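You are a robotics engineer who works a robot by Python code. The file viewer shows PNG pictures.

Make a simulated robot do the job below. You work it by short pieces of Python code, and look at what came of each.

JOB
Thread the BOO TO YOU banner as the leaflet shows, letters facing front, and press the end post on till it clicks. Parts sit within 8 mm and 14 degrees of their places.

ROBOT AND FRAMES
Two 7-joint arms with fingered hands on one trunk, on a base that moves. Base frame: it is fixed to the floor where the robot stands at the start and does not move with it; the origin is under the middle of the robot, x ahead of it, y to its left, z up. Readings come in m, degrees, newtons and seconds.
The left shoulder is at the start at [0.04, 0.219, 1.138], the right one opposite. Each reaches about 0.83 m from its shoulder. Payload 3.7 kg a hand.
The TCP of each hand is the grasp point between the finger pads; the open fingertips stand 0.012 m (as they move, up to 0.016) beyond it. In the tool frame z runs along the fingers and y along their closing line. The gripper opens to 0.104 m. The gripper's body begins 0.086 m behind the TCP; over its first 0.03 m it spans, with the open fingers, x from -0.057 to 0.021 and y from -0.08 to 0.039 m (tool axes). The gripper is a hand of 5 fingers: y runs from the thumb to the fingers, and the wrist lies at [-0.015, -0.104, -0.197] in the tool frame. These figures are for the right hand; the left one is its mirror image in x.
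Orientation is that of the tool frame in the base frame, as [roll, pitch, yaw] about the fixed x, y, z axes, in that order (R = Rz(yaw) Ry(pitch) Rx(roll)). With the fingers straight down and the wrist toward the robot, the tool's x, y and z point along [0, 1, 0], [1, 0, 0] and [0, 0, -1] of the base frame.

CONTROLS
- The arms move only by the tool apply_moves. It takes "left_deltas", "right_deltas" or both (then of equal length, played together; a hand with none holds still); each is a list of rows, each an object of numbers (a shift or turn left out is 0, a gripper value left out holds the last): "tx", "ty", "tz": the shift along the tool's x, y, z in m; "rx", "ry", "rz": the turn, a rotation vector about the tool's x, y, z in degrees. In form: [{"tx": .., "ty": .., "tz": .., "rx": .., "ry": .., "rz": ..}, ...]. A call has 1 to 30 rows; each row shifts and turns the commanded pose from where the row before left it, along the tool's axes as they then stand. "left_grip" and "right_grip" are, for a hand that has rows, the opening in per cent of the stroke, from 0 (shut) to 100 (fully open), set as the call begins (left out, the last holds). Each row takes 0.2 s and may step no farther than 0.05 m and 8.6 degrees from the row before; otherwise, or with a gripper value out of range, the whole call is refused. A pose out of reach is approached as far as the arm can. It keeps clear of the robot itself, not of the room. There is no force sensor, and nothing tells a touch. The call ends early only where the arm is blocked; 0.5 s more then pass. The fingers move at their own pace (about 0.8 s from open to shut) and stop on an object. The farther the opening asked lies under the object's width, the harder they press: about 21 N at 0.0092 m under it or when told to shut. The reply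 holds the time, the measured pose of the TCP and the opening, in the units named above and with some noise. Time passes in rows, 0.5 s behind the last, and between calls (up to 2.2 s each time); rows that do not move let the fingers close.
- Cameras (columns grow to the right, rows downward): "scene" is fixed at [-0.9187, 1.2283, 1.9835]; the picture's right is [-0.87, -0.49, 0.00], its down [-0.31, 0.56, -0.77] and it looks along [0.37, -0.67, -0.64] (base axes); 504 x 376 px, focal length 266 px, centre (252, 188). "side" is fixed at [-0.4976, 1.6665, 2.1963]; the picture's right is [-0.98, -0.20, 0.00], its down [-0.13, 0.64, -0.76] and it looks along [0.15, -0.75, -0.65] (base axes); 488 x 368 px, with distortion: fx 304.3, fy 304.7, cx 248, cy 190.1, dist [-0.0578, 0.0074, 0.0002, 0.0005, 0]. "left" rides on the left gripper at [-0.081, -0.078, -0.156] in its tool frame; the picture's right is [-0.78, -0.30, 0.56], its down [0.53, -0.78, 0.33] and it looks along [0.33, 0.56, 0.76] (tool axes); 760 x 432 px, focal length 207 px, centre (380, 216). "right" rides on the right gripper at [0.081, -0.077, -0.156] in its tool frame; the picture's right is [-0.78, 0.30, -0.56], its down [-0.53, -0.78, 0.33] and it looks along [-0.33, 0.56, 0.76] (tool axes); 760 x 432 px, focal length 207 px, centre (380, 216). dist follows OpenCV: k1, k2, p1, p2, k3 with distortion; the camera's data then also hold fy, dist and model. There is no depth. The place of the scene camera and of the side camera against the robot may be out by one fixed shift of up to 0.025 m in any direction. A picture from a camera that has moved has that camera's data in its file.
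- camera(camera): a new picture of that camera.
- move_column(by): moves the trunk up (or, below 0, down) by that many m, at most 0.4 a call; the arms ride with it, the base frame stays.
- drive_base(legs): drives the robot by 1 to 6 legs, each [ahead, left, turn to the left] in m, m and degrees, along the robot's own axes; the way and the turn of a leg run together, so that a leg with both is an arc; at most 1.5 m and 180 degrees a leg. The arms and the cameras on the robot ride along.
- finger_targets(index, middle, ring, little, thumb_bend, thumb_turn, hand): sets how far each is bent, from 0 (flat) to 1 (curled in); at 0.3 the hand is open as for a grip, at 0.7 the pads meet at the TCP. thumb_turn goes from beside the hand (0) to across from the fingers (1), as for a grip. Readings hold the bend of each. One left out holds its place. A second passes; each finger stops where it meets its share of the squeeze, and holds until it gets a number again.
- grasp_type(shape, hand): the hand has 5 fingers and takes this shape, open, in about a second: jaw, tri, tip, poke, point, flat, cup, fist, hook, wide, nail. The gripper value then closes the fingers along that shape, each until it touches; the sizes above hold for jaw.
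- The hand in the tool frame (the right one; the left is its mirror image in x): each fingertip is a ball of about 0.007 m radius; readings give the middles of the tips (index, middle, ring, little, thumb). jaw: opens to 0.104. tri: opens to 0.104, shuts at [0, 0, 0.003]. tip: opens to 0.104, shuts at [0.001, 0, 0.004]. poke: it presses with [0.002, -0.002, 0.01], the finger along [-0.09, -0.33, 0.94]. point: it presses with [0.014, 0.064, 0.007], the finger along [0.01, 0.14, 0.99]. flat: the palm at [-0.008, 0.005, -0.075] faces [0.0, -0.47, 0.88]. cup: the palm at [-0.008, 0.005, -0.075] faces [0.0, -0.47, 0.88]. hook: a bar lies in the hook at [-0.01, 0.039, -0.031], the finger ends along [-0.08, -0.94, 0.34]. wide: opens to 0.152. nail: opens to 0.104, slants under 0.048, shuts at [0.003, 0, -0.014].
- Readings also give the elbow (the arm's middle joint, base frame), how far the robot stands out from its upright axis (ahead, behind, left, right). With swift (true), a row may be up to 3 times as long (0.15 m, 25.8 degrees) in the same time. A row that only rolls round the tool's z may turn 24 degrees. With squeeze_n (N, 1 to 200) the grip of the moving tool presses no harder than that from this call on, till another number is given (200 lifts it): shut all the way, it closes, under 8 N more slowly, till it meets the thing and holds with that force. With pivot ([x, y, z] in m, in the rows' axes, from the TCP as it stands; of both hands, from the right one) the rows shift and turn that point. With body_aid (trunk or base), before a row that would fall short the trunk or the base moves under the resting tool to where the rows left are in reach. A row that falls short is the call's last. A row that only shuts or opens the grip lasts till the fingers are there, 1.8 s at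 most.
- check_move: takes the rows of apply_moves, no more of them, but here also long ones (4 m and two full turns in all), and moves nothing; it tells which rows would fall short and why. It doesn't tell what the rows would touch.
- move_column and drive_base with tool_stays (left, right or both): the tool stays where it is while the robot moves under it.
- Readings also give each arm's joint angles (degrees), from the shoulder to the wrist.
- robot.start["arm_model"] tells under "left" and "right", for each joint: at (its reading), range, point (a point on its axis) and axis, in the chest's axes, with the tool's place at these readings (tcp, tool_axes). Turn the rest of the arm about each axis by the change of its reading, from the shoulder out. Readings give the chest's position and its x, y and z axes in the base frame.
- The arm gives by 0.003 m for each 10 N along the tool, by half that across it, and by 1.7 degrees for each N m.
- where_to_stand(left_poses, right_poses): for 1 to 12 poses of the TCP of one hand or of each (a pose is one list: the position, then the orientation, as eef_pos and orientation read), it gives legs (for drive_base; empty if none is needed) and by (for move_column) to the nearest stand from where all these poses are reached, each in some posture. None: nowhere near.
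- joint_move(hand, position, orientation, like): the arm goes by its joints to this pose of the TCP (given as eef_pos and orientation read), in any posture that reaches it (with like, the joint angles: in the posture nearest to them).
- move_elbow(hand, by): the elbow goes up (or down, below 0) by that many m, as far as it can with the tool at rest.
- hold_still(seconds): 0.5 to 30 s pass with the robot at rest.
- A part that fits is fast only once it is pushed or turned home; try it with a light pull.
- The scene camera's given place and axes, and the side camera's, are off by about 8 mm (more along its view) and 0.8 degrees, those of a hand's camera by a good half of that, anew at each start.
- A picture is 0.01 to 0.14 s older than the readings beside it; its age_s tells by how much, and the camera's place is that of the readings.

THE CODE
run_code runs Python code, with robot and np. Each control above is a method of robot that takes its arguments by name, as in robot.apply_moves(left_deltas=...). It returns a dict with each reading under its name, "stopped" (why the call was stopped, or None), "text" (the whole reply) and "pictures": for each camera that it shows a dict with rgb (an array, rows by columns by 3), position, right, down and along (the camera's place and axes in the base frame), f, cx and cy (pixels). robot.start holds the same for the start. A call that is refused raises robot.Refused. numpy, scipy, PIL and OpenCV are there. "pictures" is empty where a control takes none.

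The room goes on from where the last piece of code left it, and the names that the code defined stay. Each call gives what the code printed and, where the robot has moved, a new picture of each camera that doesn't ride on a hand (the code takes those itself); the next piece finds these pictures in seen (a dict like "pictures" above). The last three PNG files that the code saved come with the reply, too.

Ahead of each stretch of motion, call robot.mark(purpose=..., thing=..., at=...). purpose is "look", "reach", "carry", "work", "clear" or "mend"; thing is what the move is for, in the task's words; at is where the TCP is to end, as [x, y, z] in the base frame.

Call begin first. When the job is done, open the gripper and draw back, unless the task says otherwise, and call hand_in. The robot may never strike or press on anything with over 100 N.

Request:
begin()

```text
The code runs in /workdir/runs/start0.
time_s: 0.0
left_eef_pos: [0.2798, 0.3213, 1.1054]
left_orientation: [-179.9, 0.2, 90.1]
left_width: 0.1037
left_shape: jaw
left_bend: [0.3, 0.3, 0.3, 0.3, 0.3, 0.97]
left_fingertips: [[-0.0057, 0.0593, 0.0021], [0.0105, 0.059, 0.004], [0.0282, 0.06, 0.0002], [0.0431, 0.0577, -0.0193], [0.0, -0.0589, 0.0019]]
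left_joint angles: [68.1, 101.0, -22.2, 140.8, 103.1, -88.5, 45.8]
left_elbow: [-0.0007, 0.5341, 1.1769]
right_eef_pos: [0.423, 0.0505, 1.1159]
right_orientation: [-180.0, 0.1, 90.1]
right_width: 0.1039
right_shape: jaw
right_bend: [0.3, 0.3, 0.3, 0.3, 0.3, 0.97]
right_fingertips: [[0.0056, 0.0582, 0.0026], [-0.0105, 0.0587, 0.0039], [-0.0283, 0.0594, 0.0004], [-0.0429, 0.0572, -0.0195], [-0.0004, -0.0592, 0.0017]]
right_joint angles: [116.2, 10.7, -83.5, 102.2, -99.4, 96.5, -89.6]
right_elbow: [0.3227, -0.2574, 1.2815]
trunk travel left (down, up): [-0.375, 0.096]
robot x, y, heading: [-0.0013, 0.0006, 0.1]
stands out: [0.499, 0.36, 0.607, 0.309]
chest position: [0.0011, 0.003, 1.1369]
chest axes: [[1.0, 0.0, -0.0007], [0.0, 1.0, -0.0019], [0.0007, 0.0019, 1.0]]
at 0 s; pictures: scene, side
```

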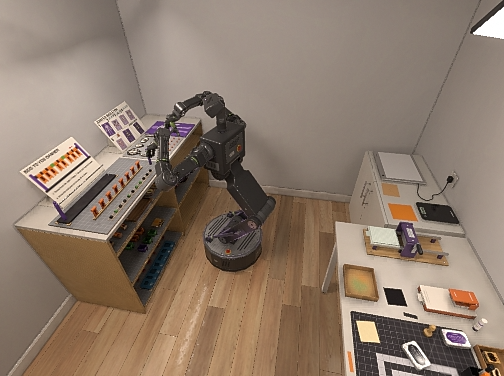

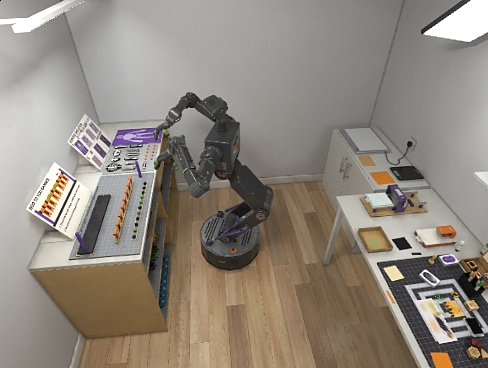

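```python
from PIL import Image
import os, json
print(robot.start.keys())
print(robot.start['arm_model'])
P={}
for c in ['scene','side','left','right']:
    r=robot.camera(camera=c)
    P[c]=r['pictures'][c]
    print(c,{k:v for k,v in P[c].items() if k!='rgb'})
def save(p,name,box=None,s=2):
    im=Image.fromarray(p['rgb'] if isinstance(p,dict) else p)
    if box: im=im.crop(box)
    im=im.resize((int(im.width*s),int(im.height*s)),Image.LANCZOS)
    im.save(name)
save(P['left'],'l.png'); save(P['right'],'r.png'); save(P['side'],'s.png',(10,100,200,290),6)
print(os.getcwd())
```

```text
dict_keys(['stopped', 'text', 'time_s', 'left_eef_pos', 'left_orientation', 'left_width', 'left_shape', 'left_bend', 'left_fingertips', 'left_joint angles', 'left_elbow', 'right_eef_pos', 'right_orientation', 'right_width', 'right_shape', 'right_bend', 'right_fingertips', 'right_joint angles', 'right_elbow', 'trunk travel left (down, up)', 'robot x, y, heading', 'stands out', 'chest position', 'chest axes', 'pictures', 'arm_model'])
{'left': {'at': [68.09, 100.95, -22.2, 140.83, 103.12, -88.48, 45.83], 'range': [[-66.0, 170.0], [-23.0, 147.0], [-147.0, 147.0], [2.0, 144.0], [-164.0, 164.0], [-115.0, 115.0], [-172.0, 172.0]], 'point': [[0.0392, 0.1485, 0.0009], [0.0392, 0.217, 0.001], [0.0224, 0.3104, 0.0079], [-0.003, 0.5298, 0.0385], [0.0591, 0.4761, 0.088], [0.173, 0.3335, 0.1675], [0.2062, 0.3335, 0.1236]], 'axis': [[0.0, -1.0, -0.0019], [0.3725, -0.0018, 0.928], [0.1763, -0.9817, -0.0726], [0.7029, 0.1772, -0.6889], [-0.572, 0.7165, -0.3993], [-0.5714, -0.6973, -0.4328], [-0.6034, -0.0004, 0.7974]], 'slides': [False, False, False, False, False, False, False], 'tcp': [0.2778, 0.3185, -0.0295], 'tool_axes': [[-0.0008, 1.0, -0.0001], [1.0, 0.0008, 0.002], [0.002, -0.0001, -1.0]]}, 'right':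 {'at': [116.25, 10.72, -83.5, 102.22, -99.44, 96.5, -89.6], 'range': [[-66.0, 170.0], [-23.0, 147.0], [-147.0, 147.0], [2.0, 144.0], [-164.0, 164.0], [-115.0, 115.0], [-172.0, 172.0]], 'point': [[0.0392, -0.1528, 0.0003], [0.0392, -0.2213, 0.0002], [0.123, -0.2391, 0.0416], [0.3209, -0.261, 0.1418], [0.3317, -0.1675, 0.1595], [0.3171, 0.0303, 0.1772], [0.3502, 0.0304, 0.1333]], 'axis': [[0.0, -1.0, -0.0019], [0.4429, 0.0017, -0.8966], [0.8809, -0.1868, 0.4348], [-0.4589, -0.1129, 0.8813], [-0.0735, 0.9933, 0.089], [-0.7982, -0.0051, -0.6024], [0.6024, 0.0022, -0.7982]], 'slides': [False, False, False, False, False, False, False], 'tcp': [0.4217, 0.0459, -0.02], 'tool_axes': [[0.0001, 1.0, 0.0029], [1.0, -0.0001, 0.0007], [0.0007, 0.0029, -1.0]]}}
scene {'position': array([-0.9187,  1.2283,  1.9835]), 'right': array([-0.8726, -0.4885,  0.    ]), 'down': array([-0.3133,  0.5596, -0.7673]), 'along': array([ 0.3748, -0.6695, -0.6413]), 'f': 265.7, 'cx': 252.0, 'cy': 188.0, 'age_s': 0.064}
side {'position': array([-0.4976,  1.6665,  2.1963]), 'right': array([-0.9797, -0.2003,  0.    ]), 'down': array([-0.1298,  0.6351, -0.7615]), 'along': array([ 0.1525, -0.746 , -0.6482]), 'f': 304.3, 'cx': 248.0, 'cy': 190.1, 'fy': 304.7, 'dist': array([-0.0578,  0.0074,  0.0002,  0.0005,  0.    ]), 'model': 'radial', 'age_s': 0.112}
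left {'position': array([0.2014, 0.2414, 1.2621]), 'right': array([-0.296 , -0.7781, -0.554 ]), 'down': array([-0.7755,  0.5344, -0.3363]), 'along': array([ 0.5576,  0.3301, -0.7616]), 'f': 207.3, 'cx': 380.0, 'cy': 216.0, 'age_s': 0.031}
right {'position': array([0.3458, 0.1312, 1.2708]), 'right': array([ 0.2938, -0.7764,  0.5575]), 'down': array([-0.7777, -0.5334, -0.3329]), 'along': array([ 0.5558, -0.3358, -0.7605]), 'f': 207.3, 'cx': 380.0, 'cy': 216.0, 'age_s': 0.03}
/workdir/runs/start0
at 0 s; pictures: l.png, r.png, s.png
```

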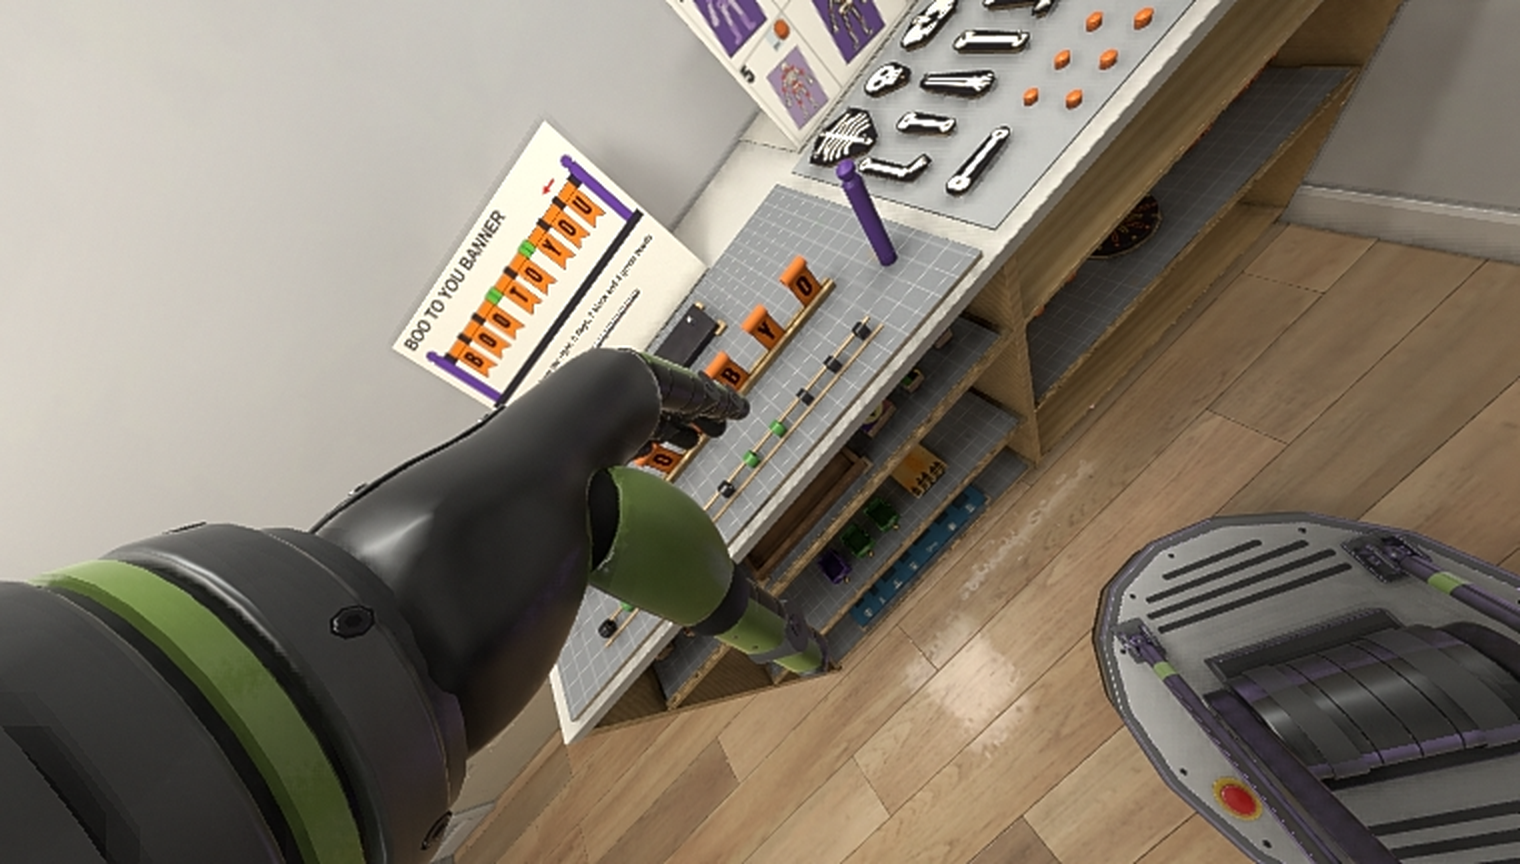

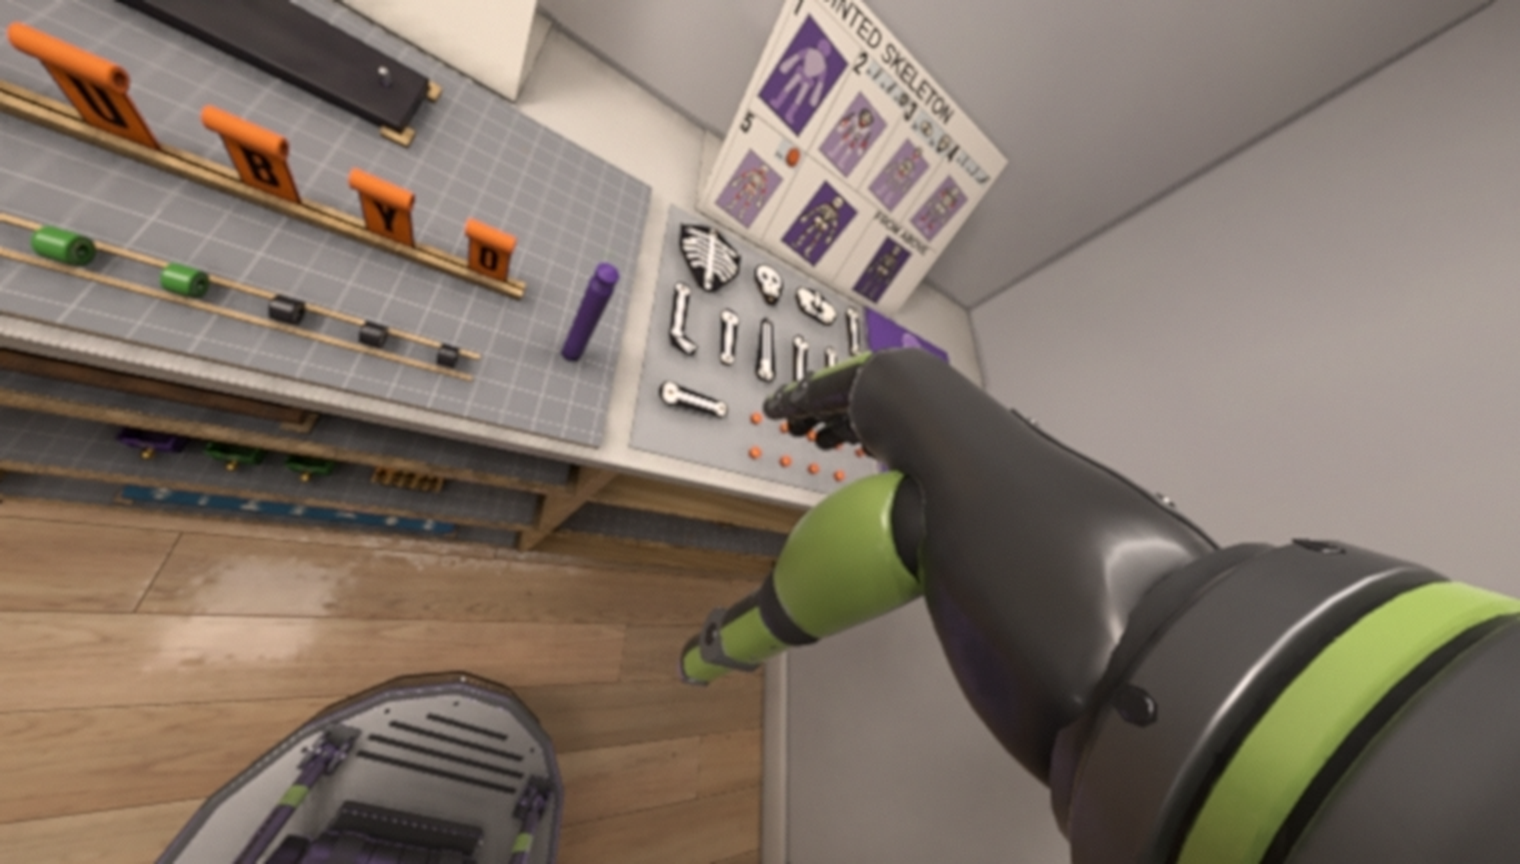

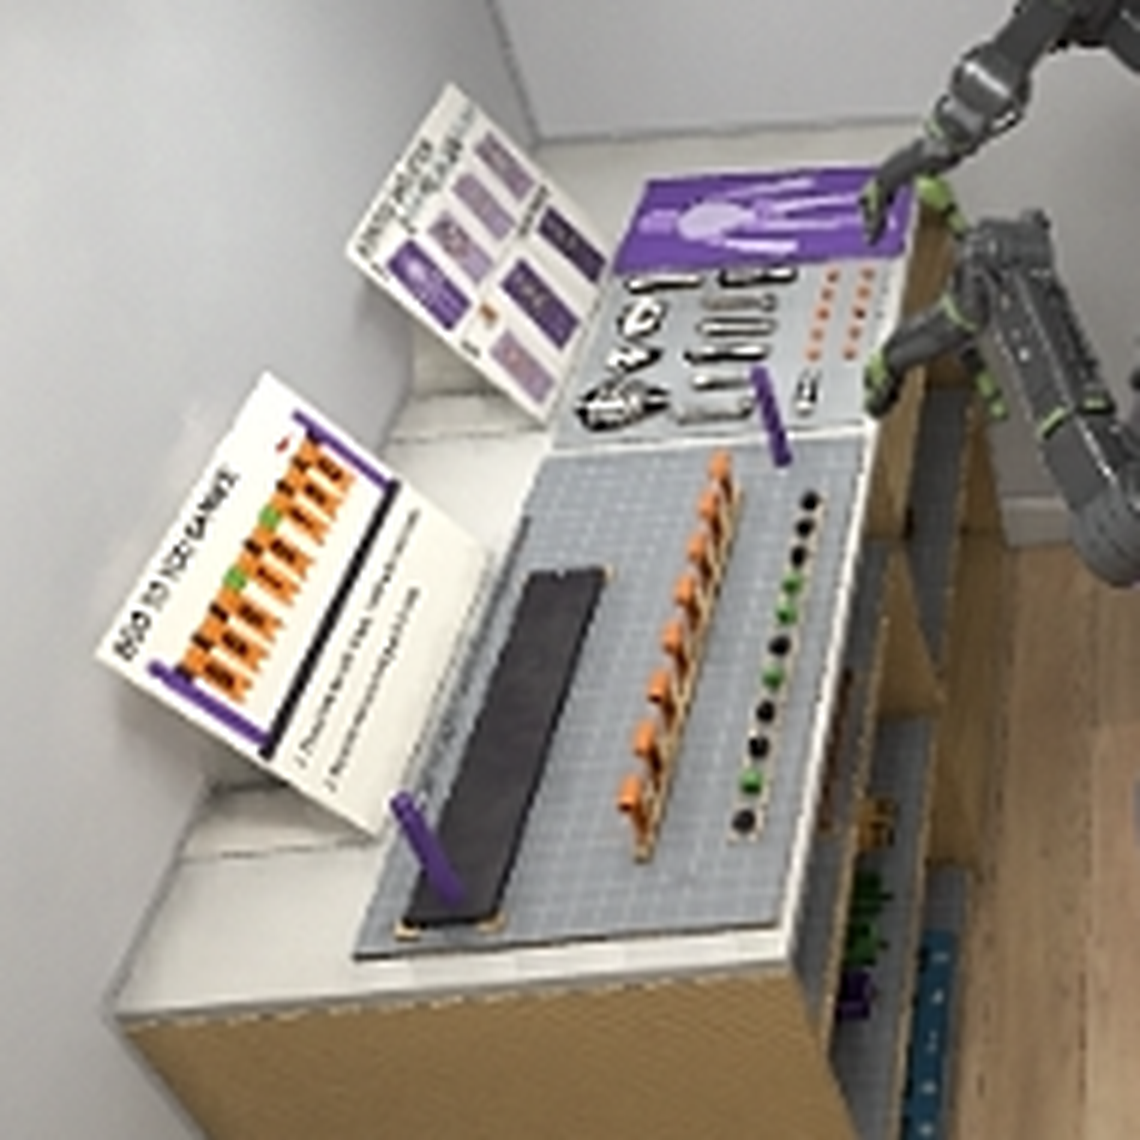

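```python
import cv2
from scipy.spatial.transform import Rotation as Rot
def avg(c,n=6):
    ims=[];ps=[]
    for i in range(n):
        p=robot.camera(camera=c)['pictures'][c]; ims.append(p['rgb'].astype(float)); ps.append(p)
    q=dict(ps[-1]); q['rgb']=np.clip(np.mean(ims,0),0,255).astype(np.uint8)
    for k in ['position','right','down','along']:
        q[k]=np.mean([np.array(p[k]) for p in ps],0)
    return q
A0={c:avg(c,8) for c in ['scene','side','left','right']}
# rectify leaflet from left cam
im=A0['left']['rgb']
src=np.float32([[391,349],[545,119],[710,264],[545,440]])/2
save(A0['left'],'l.png',(180,50,370,230),7)
save(A0['scene'],'s.png',(5,110,175,260),8)
save(A0['side'],'s2.png',(15,150,165,270),9)
```

```text
at 0 s; pictures: l.png, s.png, s2.png
```

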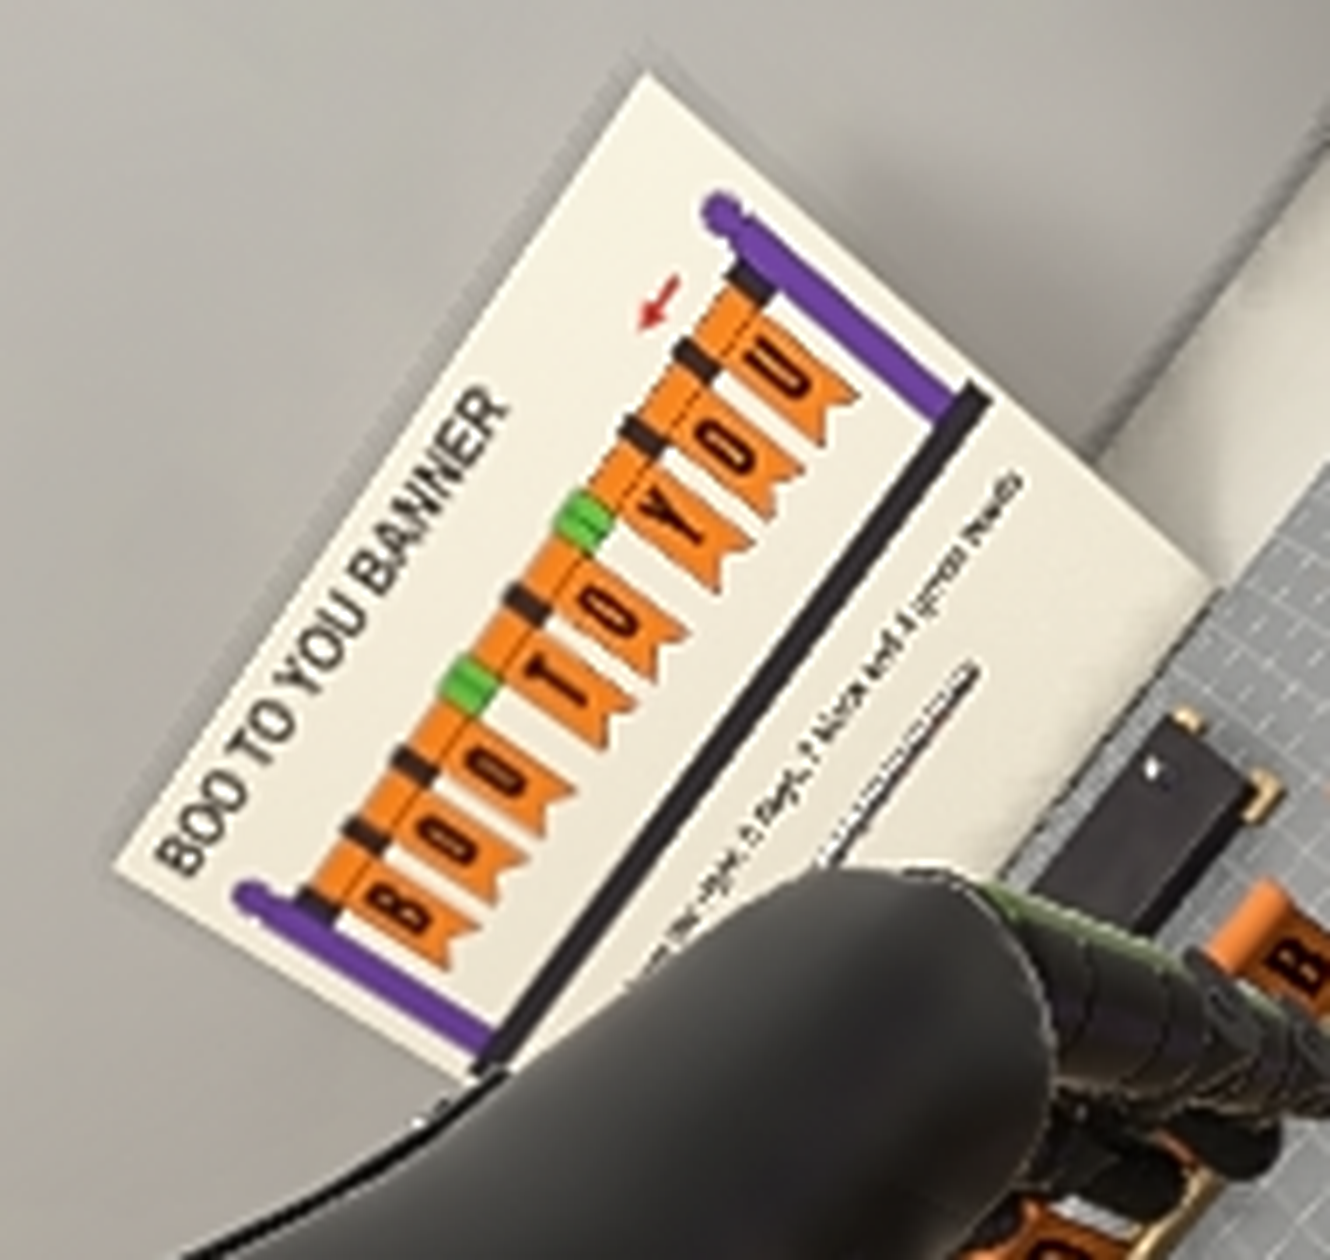

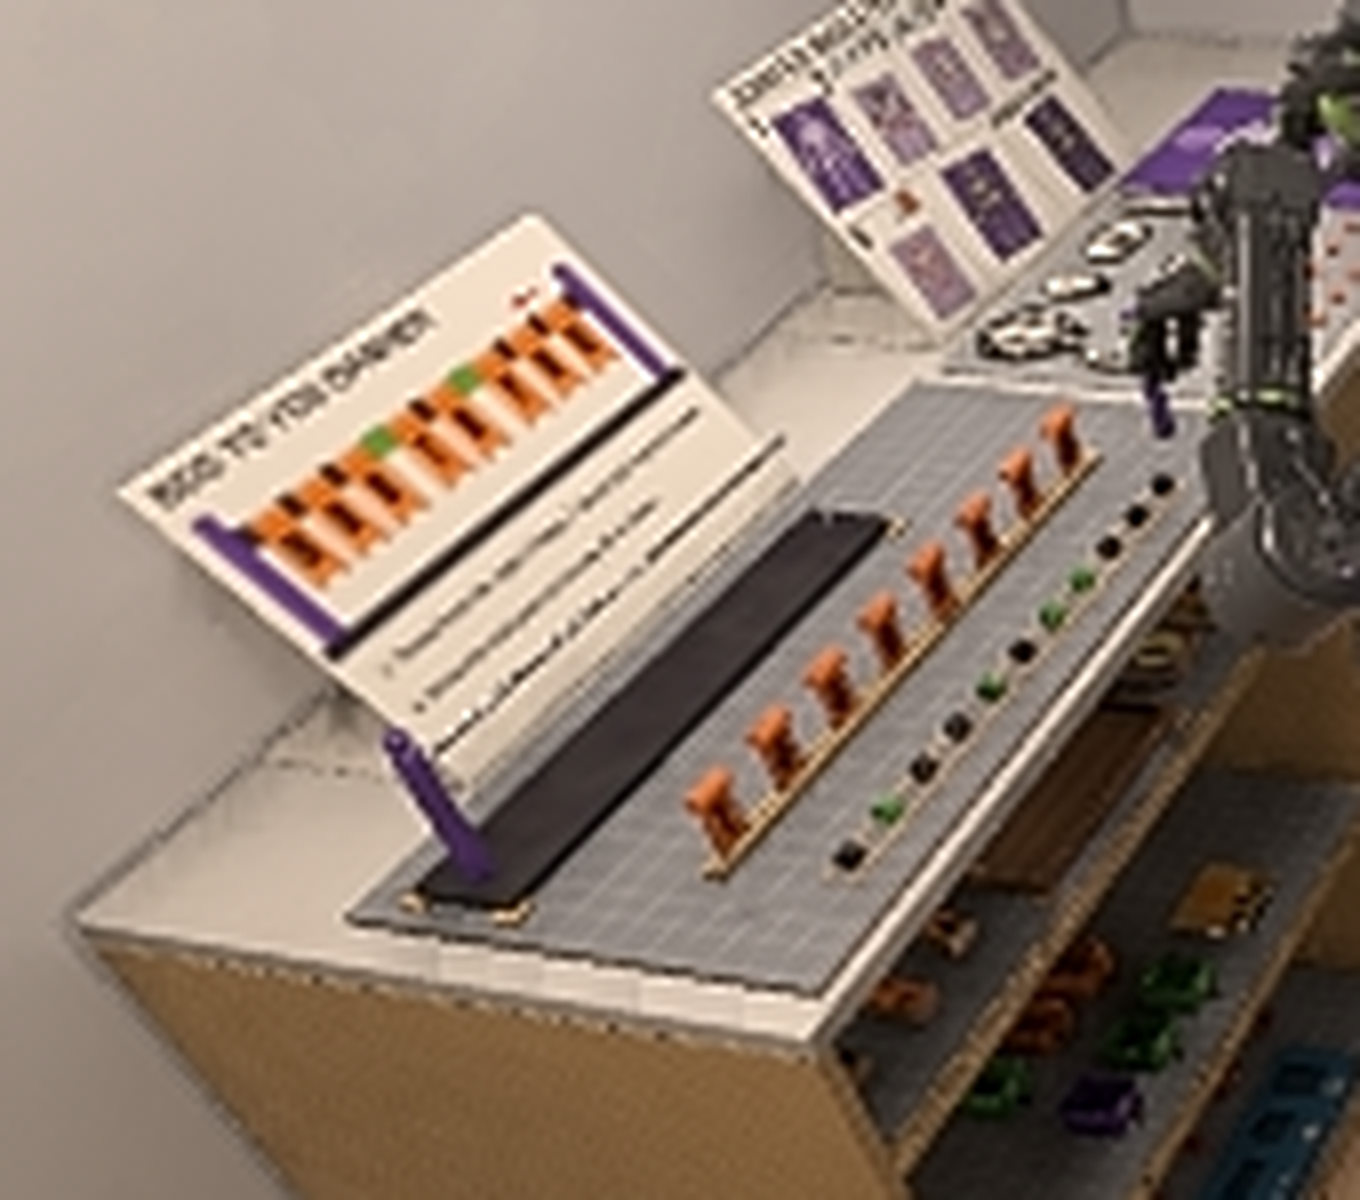

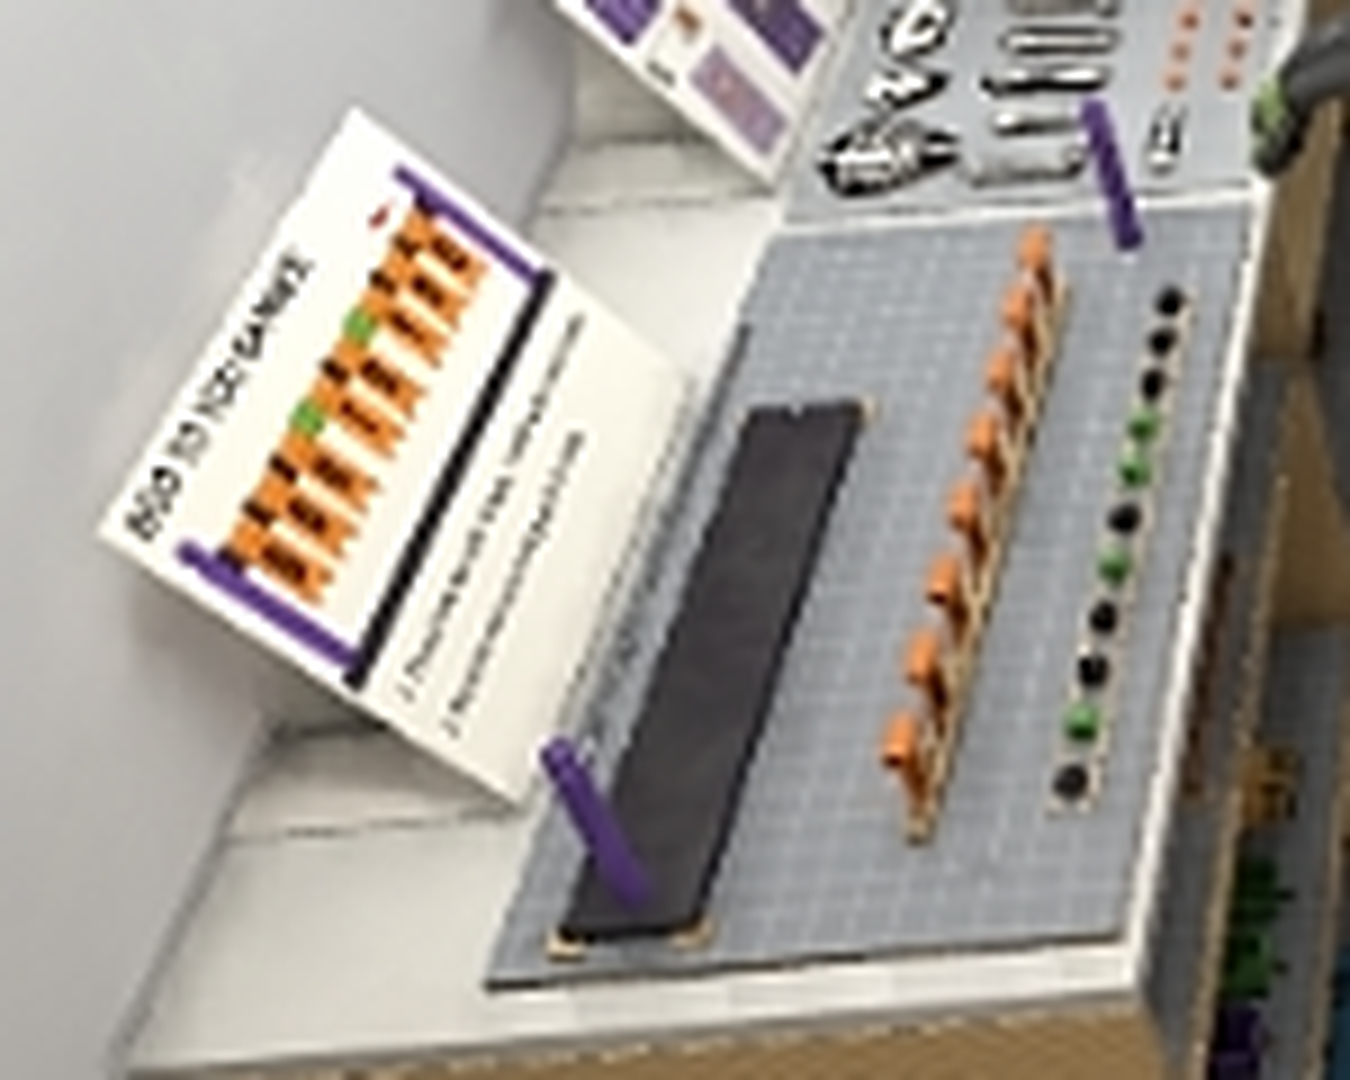

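```python
def ray(p,u,v):
    f=p['f'];fy=p.get('fy',f)
    x=(u-p['cx'])/f;y=(v-p['cy'])/fy
    if 'dist' in p:
        K=np.array([[f,0,p['cx']],[0,fy,p['cy']],[0,0,1.]])
        x,y=cv2.undistortPoints(np.array([[[u,v]]],float),K,np.array(p['dist']))[0,0]
    d=np.array(p['along'])+x*np.array(p['right'])+y*np.array(p['down'])
    return np.array(p['position']),d/np.linalg.norm(d)
def proj(p,X):
    X=np.atleast_2d(X)-np.array(p['position'])
    z=X@np.array(p['along']);x=X@np.array(p['right'])/z;y=X@np.array(p['down'])/z
    if 'dist' in p:
        k1,k2,p1,p2,k3=p['dist'];r2=x*x+y*y;g=1+k1*r2+k2*r2**2+k3*r2**3
        x,y=x*g+2*p1*x*y+p2*(r2+2*x*x),y*g+p1*(r2+2*y*y)+2*p2*x*y
    return np.stack([p['cx']+p['f']*x,p['cy']+p.get('fy',p['f'])*y],1)
def tri(obs):
    M=np.zeros((3,3));b=np.zeros(3);rs=[]
    for p,u,v in obs:
        o,d=ray(p,u,v);Q=np.eye(3)-np.outer(d,d);M+=Q;b+=Q@o;rs.append((o,Q))
    X=np.linalg.solve(M,b)
    return X,[round(float(np.linalg.norm(Q@(X-o)))*1000,1) for o,Q in rs]
def onz(p,u,v,z):
    o,d=ray(p,u,v);return o+d*(z-o[2])/d[2]
np.set_printoptions(precision=4,suppress=True,linewidth=150)
L,R_,S,C=A0['left'],A0['right'],A0['side'],A0['scene']
# (display coords /2)
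print('mat FR',tri([(L,981/2,251/2),(R_,601/2,446/2)]))
print('mat BR',tri([(L,777/2,184/2),(R_,652/2,187/2)]))
print('peg',tri([(L,689/2,320/2),(R_,384/2,74/2)]))
print('post top',tri([(L,846/2,168/2),(R_,607/2,272/2)]))
print('post bot',tri([(L,888/2,260/2),(R_,572/2,354/2)]))
print('b1',tri([(L,862/2,330/2),(R_,448/2,354/2)]))
print('b2',tri([(L,833/2,364/2),(R_,373/2,334/2)]))
print('b3',tri([(L,806/2,397/2),(R_,286/2,309/2)]))
print('g4',tri([(L,778/2,428/2),(R_,184/2,279/2)]))
print('g5',tri([(L,752/2,459/2),(R_,63/2,245/2)]))
print('O',tri([(L,794/2,268/2),(R_,490/2,234/2)]))
print('Y',tri([(L,756/2,316/2),(R_,382/2,188/2)]))
print('B',tri([(L,720/2,363/2),(R_,245/2,132/2)]))
save(L,'l.png',(320,70,500,250),7)
save(R_,'r.png',(0,0,330,200),5)
```

```text
mat FR (array([0.51  , 0.1088, 0.882 ]), [0.3, 0.3])
mat BR (array([0.8511, 0.2283, 0.888 ]), [1.3, 1.3])
peg (array([0.698 , 0.435 , 0.9123]), [0.1, 0.1])
post top (array([0.573 , 0.178 , 1.0147]), [1.4, 1.4])
post bot (array([0.5773, 0.1786, 0.8838]), [0.1, 0.1])
b1 (array([0.5049, 0.246 , 0.898 ]), [1.9, 1.9])
b2 (array([0.4896, 0.2901, 0.8973]), [1.2, 1.2])
b3 (array([0.4745, 0.3342, 0.8965]), [1.7, 1.7])
g4 (array([0.4598, 0.3782, 0.8977]), [1.3, 1.3])
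g5 (array([0.4447, 0.422 , 0.8971]), [1.2, 1.2])
O (array([0.583 , 0.2674, 0.9577]), [1.8, 1.8])
Y (array([0.5619, 0.3296, 0.9572]), [2.0, 2.0])
B (array([0.5392, 0.3916, 0.9565]), [2.3, 2.3])
at 0 s; pictures: l.png, r.png
```

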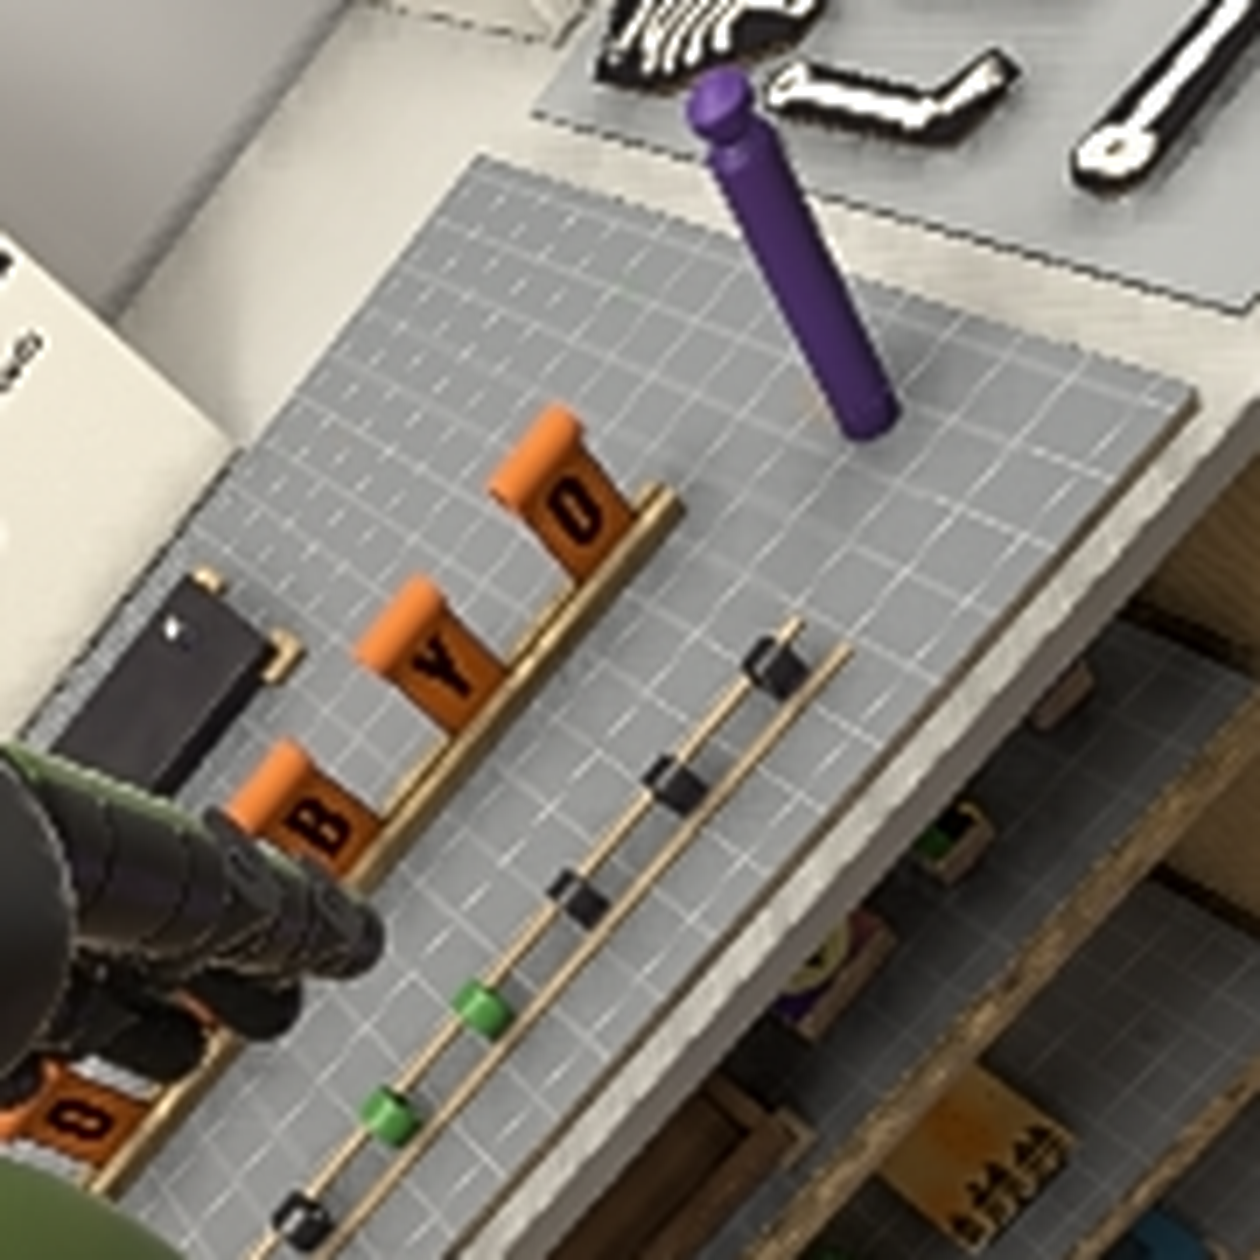

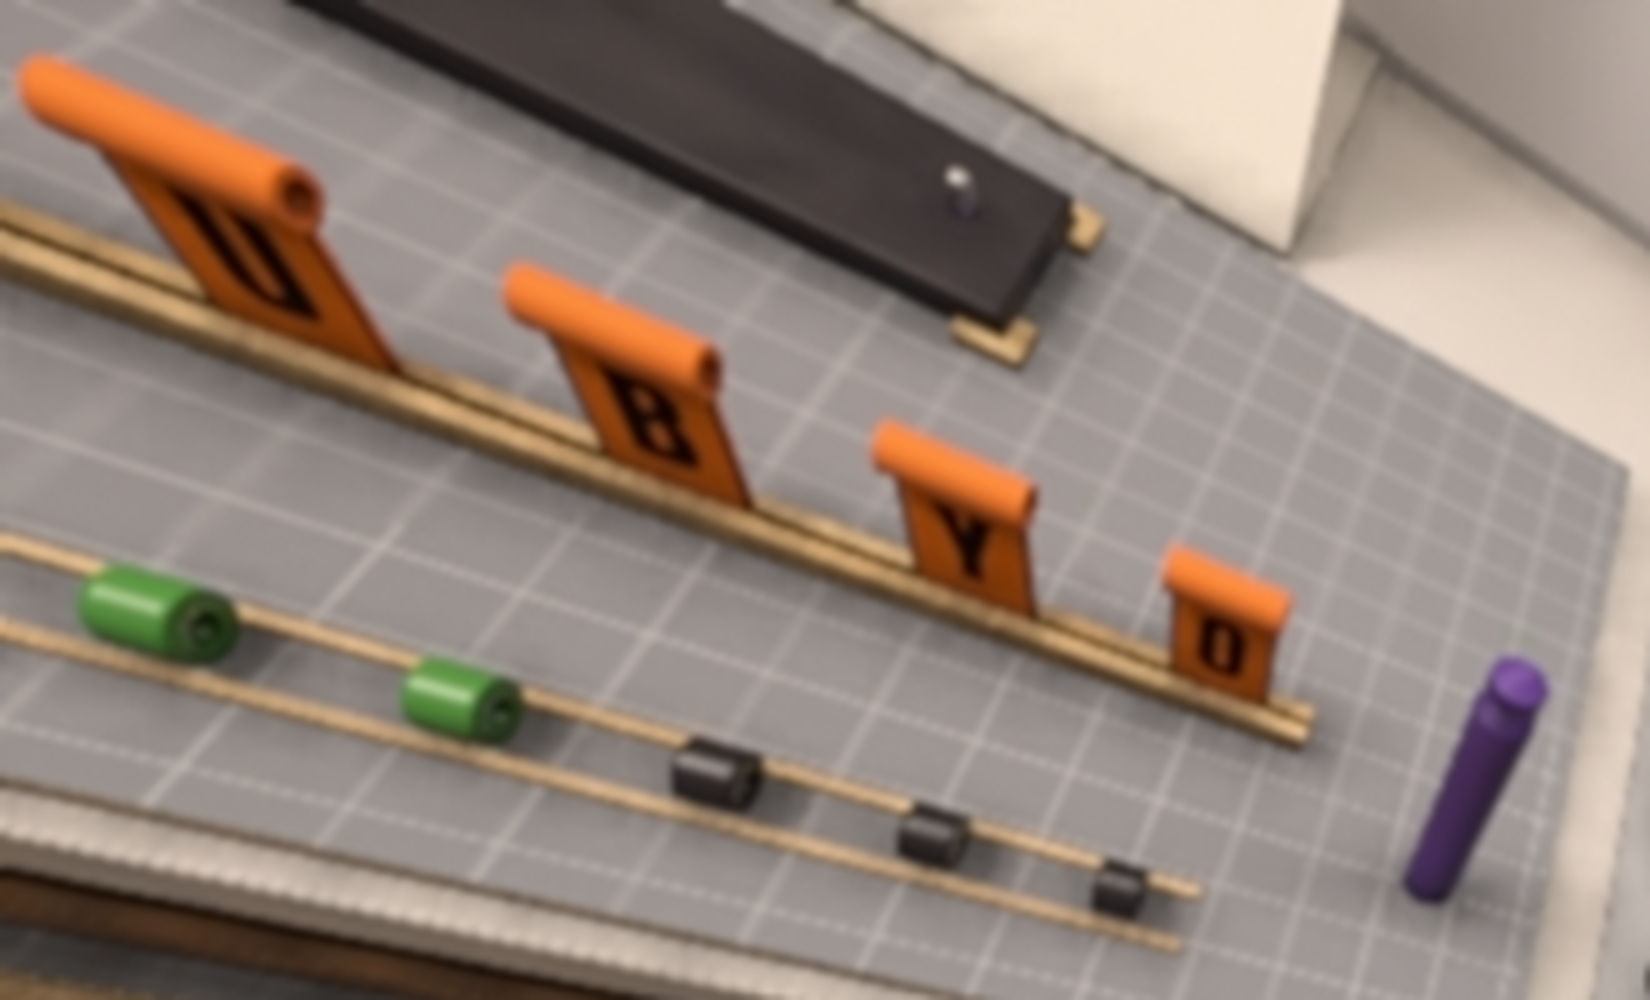

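```python
cS=lambda x,y:(15+x/9-0.5,150+y/9-0.5)
cC=lambda x,y:(5+x/8-0.5,110+y/8-0.5)
print('tip',tri([(L,319.3,145.7),(C,*cC(785,438)),(S,*cS(748,325))]))
print('tip alt',tri([(L,354.3,134.3),(C,*cC(785,438)),(S,*cS(748,325))]))
print('peg',tri([(L,689/2,320/2),(C,*cC(828,515)),(S,*cS(796,410))]))
print('left post top',tri([(C,*cC(397,745)),(S,*cS(553,752))]))
for nm,c,s in [('left post bot',(478,872),(635,895)),('mat FL',(818,990),(1120,935)),('mat BL',(347,917),(487,987))]:
    print(nm,onz(C,*cC(*c),0.9 if 'post' in nm else .885),onz(S,*cS(*s),0.9 if 'post' in nm else .885))
def ortho(p,z,xr,yr,res=0.0008):
    xs=np.arange(xr[1],xr[0],-res);ys=np.arange(yr[1],yr[0],-res)
    Y,X=np.meshgrid(ys,xs)
    uv=proj(p,np.stack([X.ravel(),Y.ravel(),np.full(X.size,z)],1)).astype(np.float32)
    return cv2.remap(p['rgb'],uv[:,0].reshape(X.shape),uv[:,1].reshape(X.shape),cv2.INTER_CUBIC)
for n,p in [('l',L),('r',R_),('s',S)]:
    Image.fromarray(ortho(p,0.885,(0.15,0.95),(0,1.1))).save(n+'.png')
```

```text
tip (array([0.6933, 0.4412, 0.9886]), [10.9, 33.0, 24.0])
tip alt (array([0.7767, 0.3768, 0.9126]), [7.6, 16.7, 23.7])
peg (array([0.6961, 0.4306, 0.9007]), [12.2, 32.4, 21.7])
left post top (array([0.6431, 0.7932, 0.9409]), [17.8, 17.8])
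left post bot [0.5006 0.842  0.9   ] [0.5776 0.8355 0.9   ]
mat FL [0.2175 0.7912 0.885 ] [0.2815 0.7898 0.885 ]
mat BL [0.5584 0.9069 0.885 ] [0.6374 0.9071 0.885 ]
at 0 s; pictures: l.png, r.png, s.png
```

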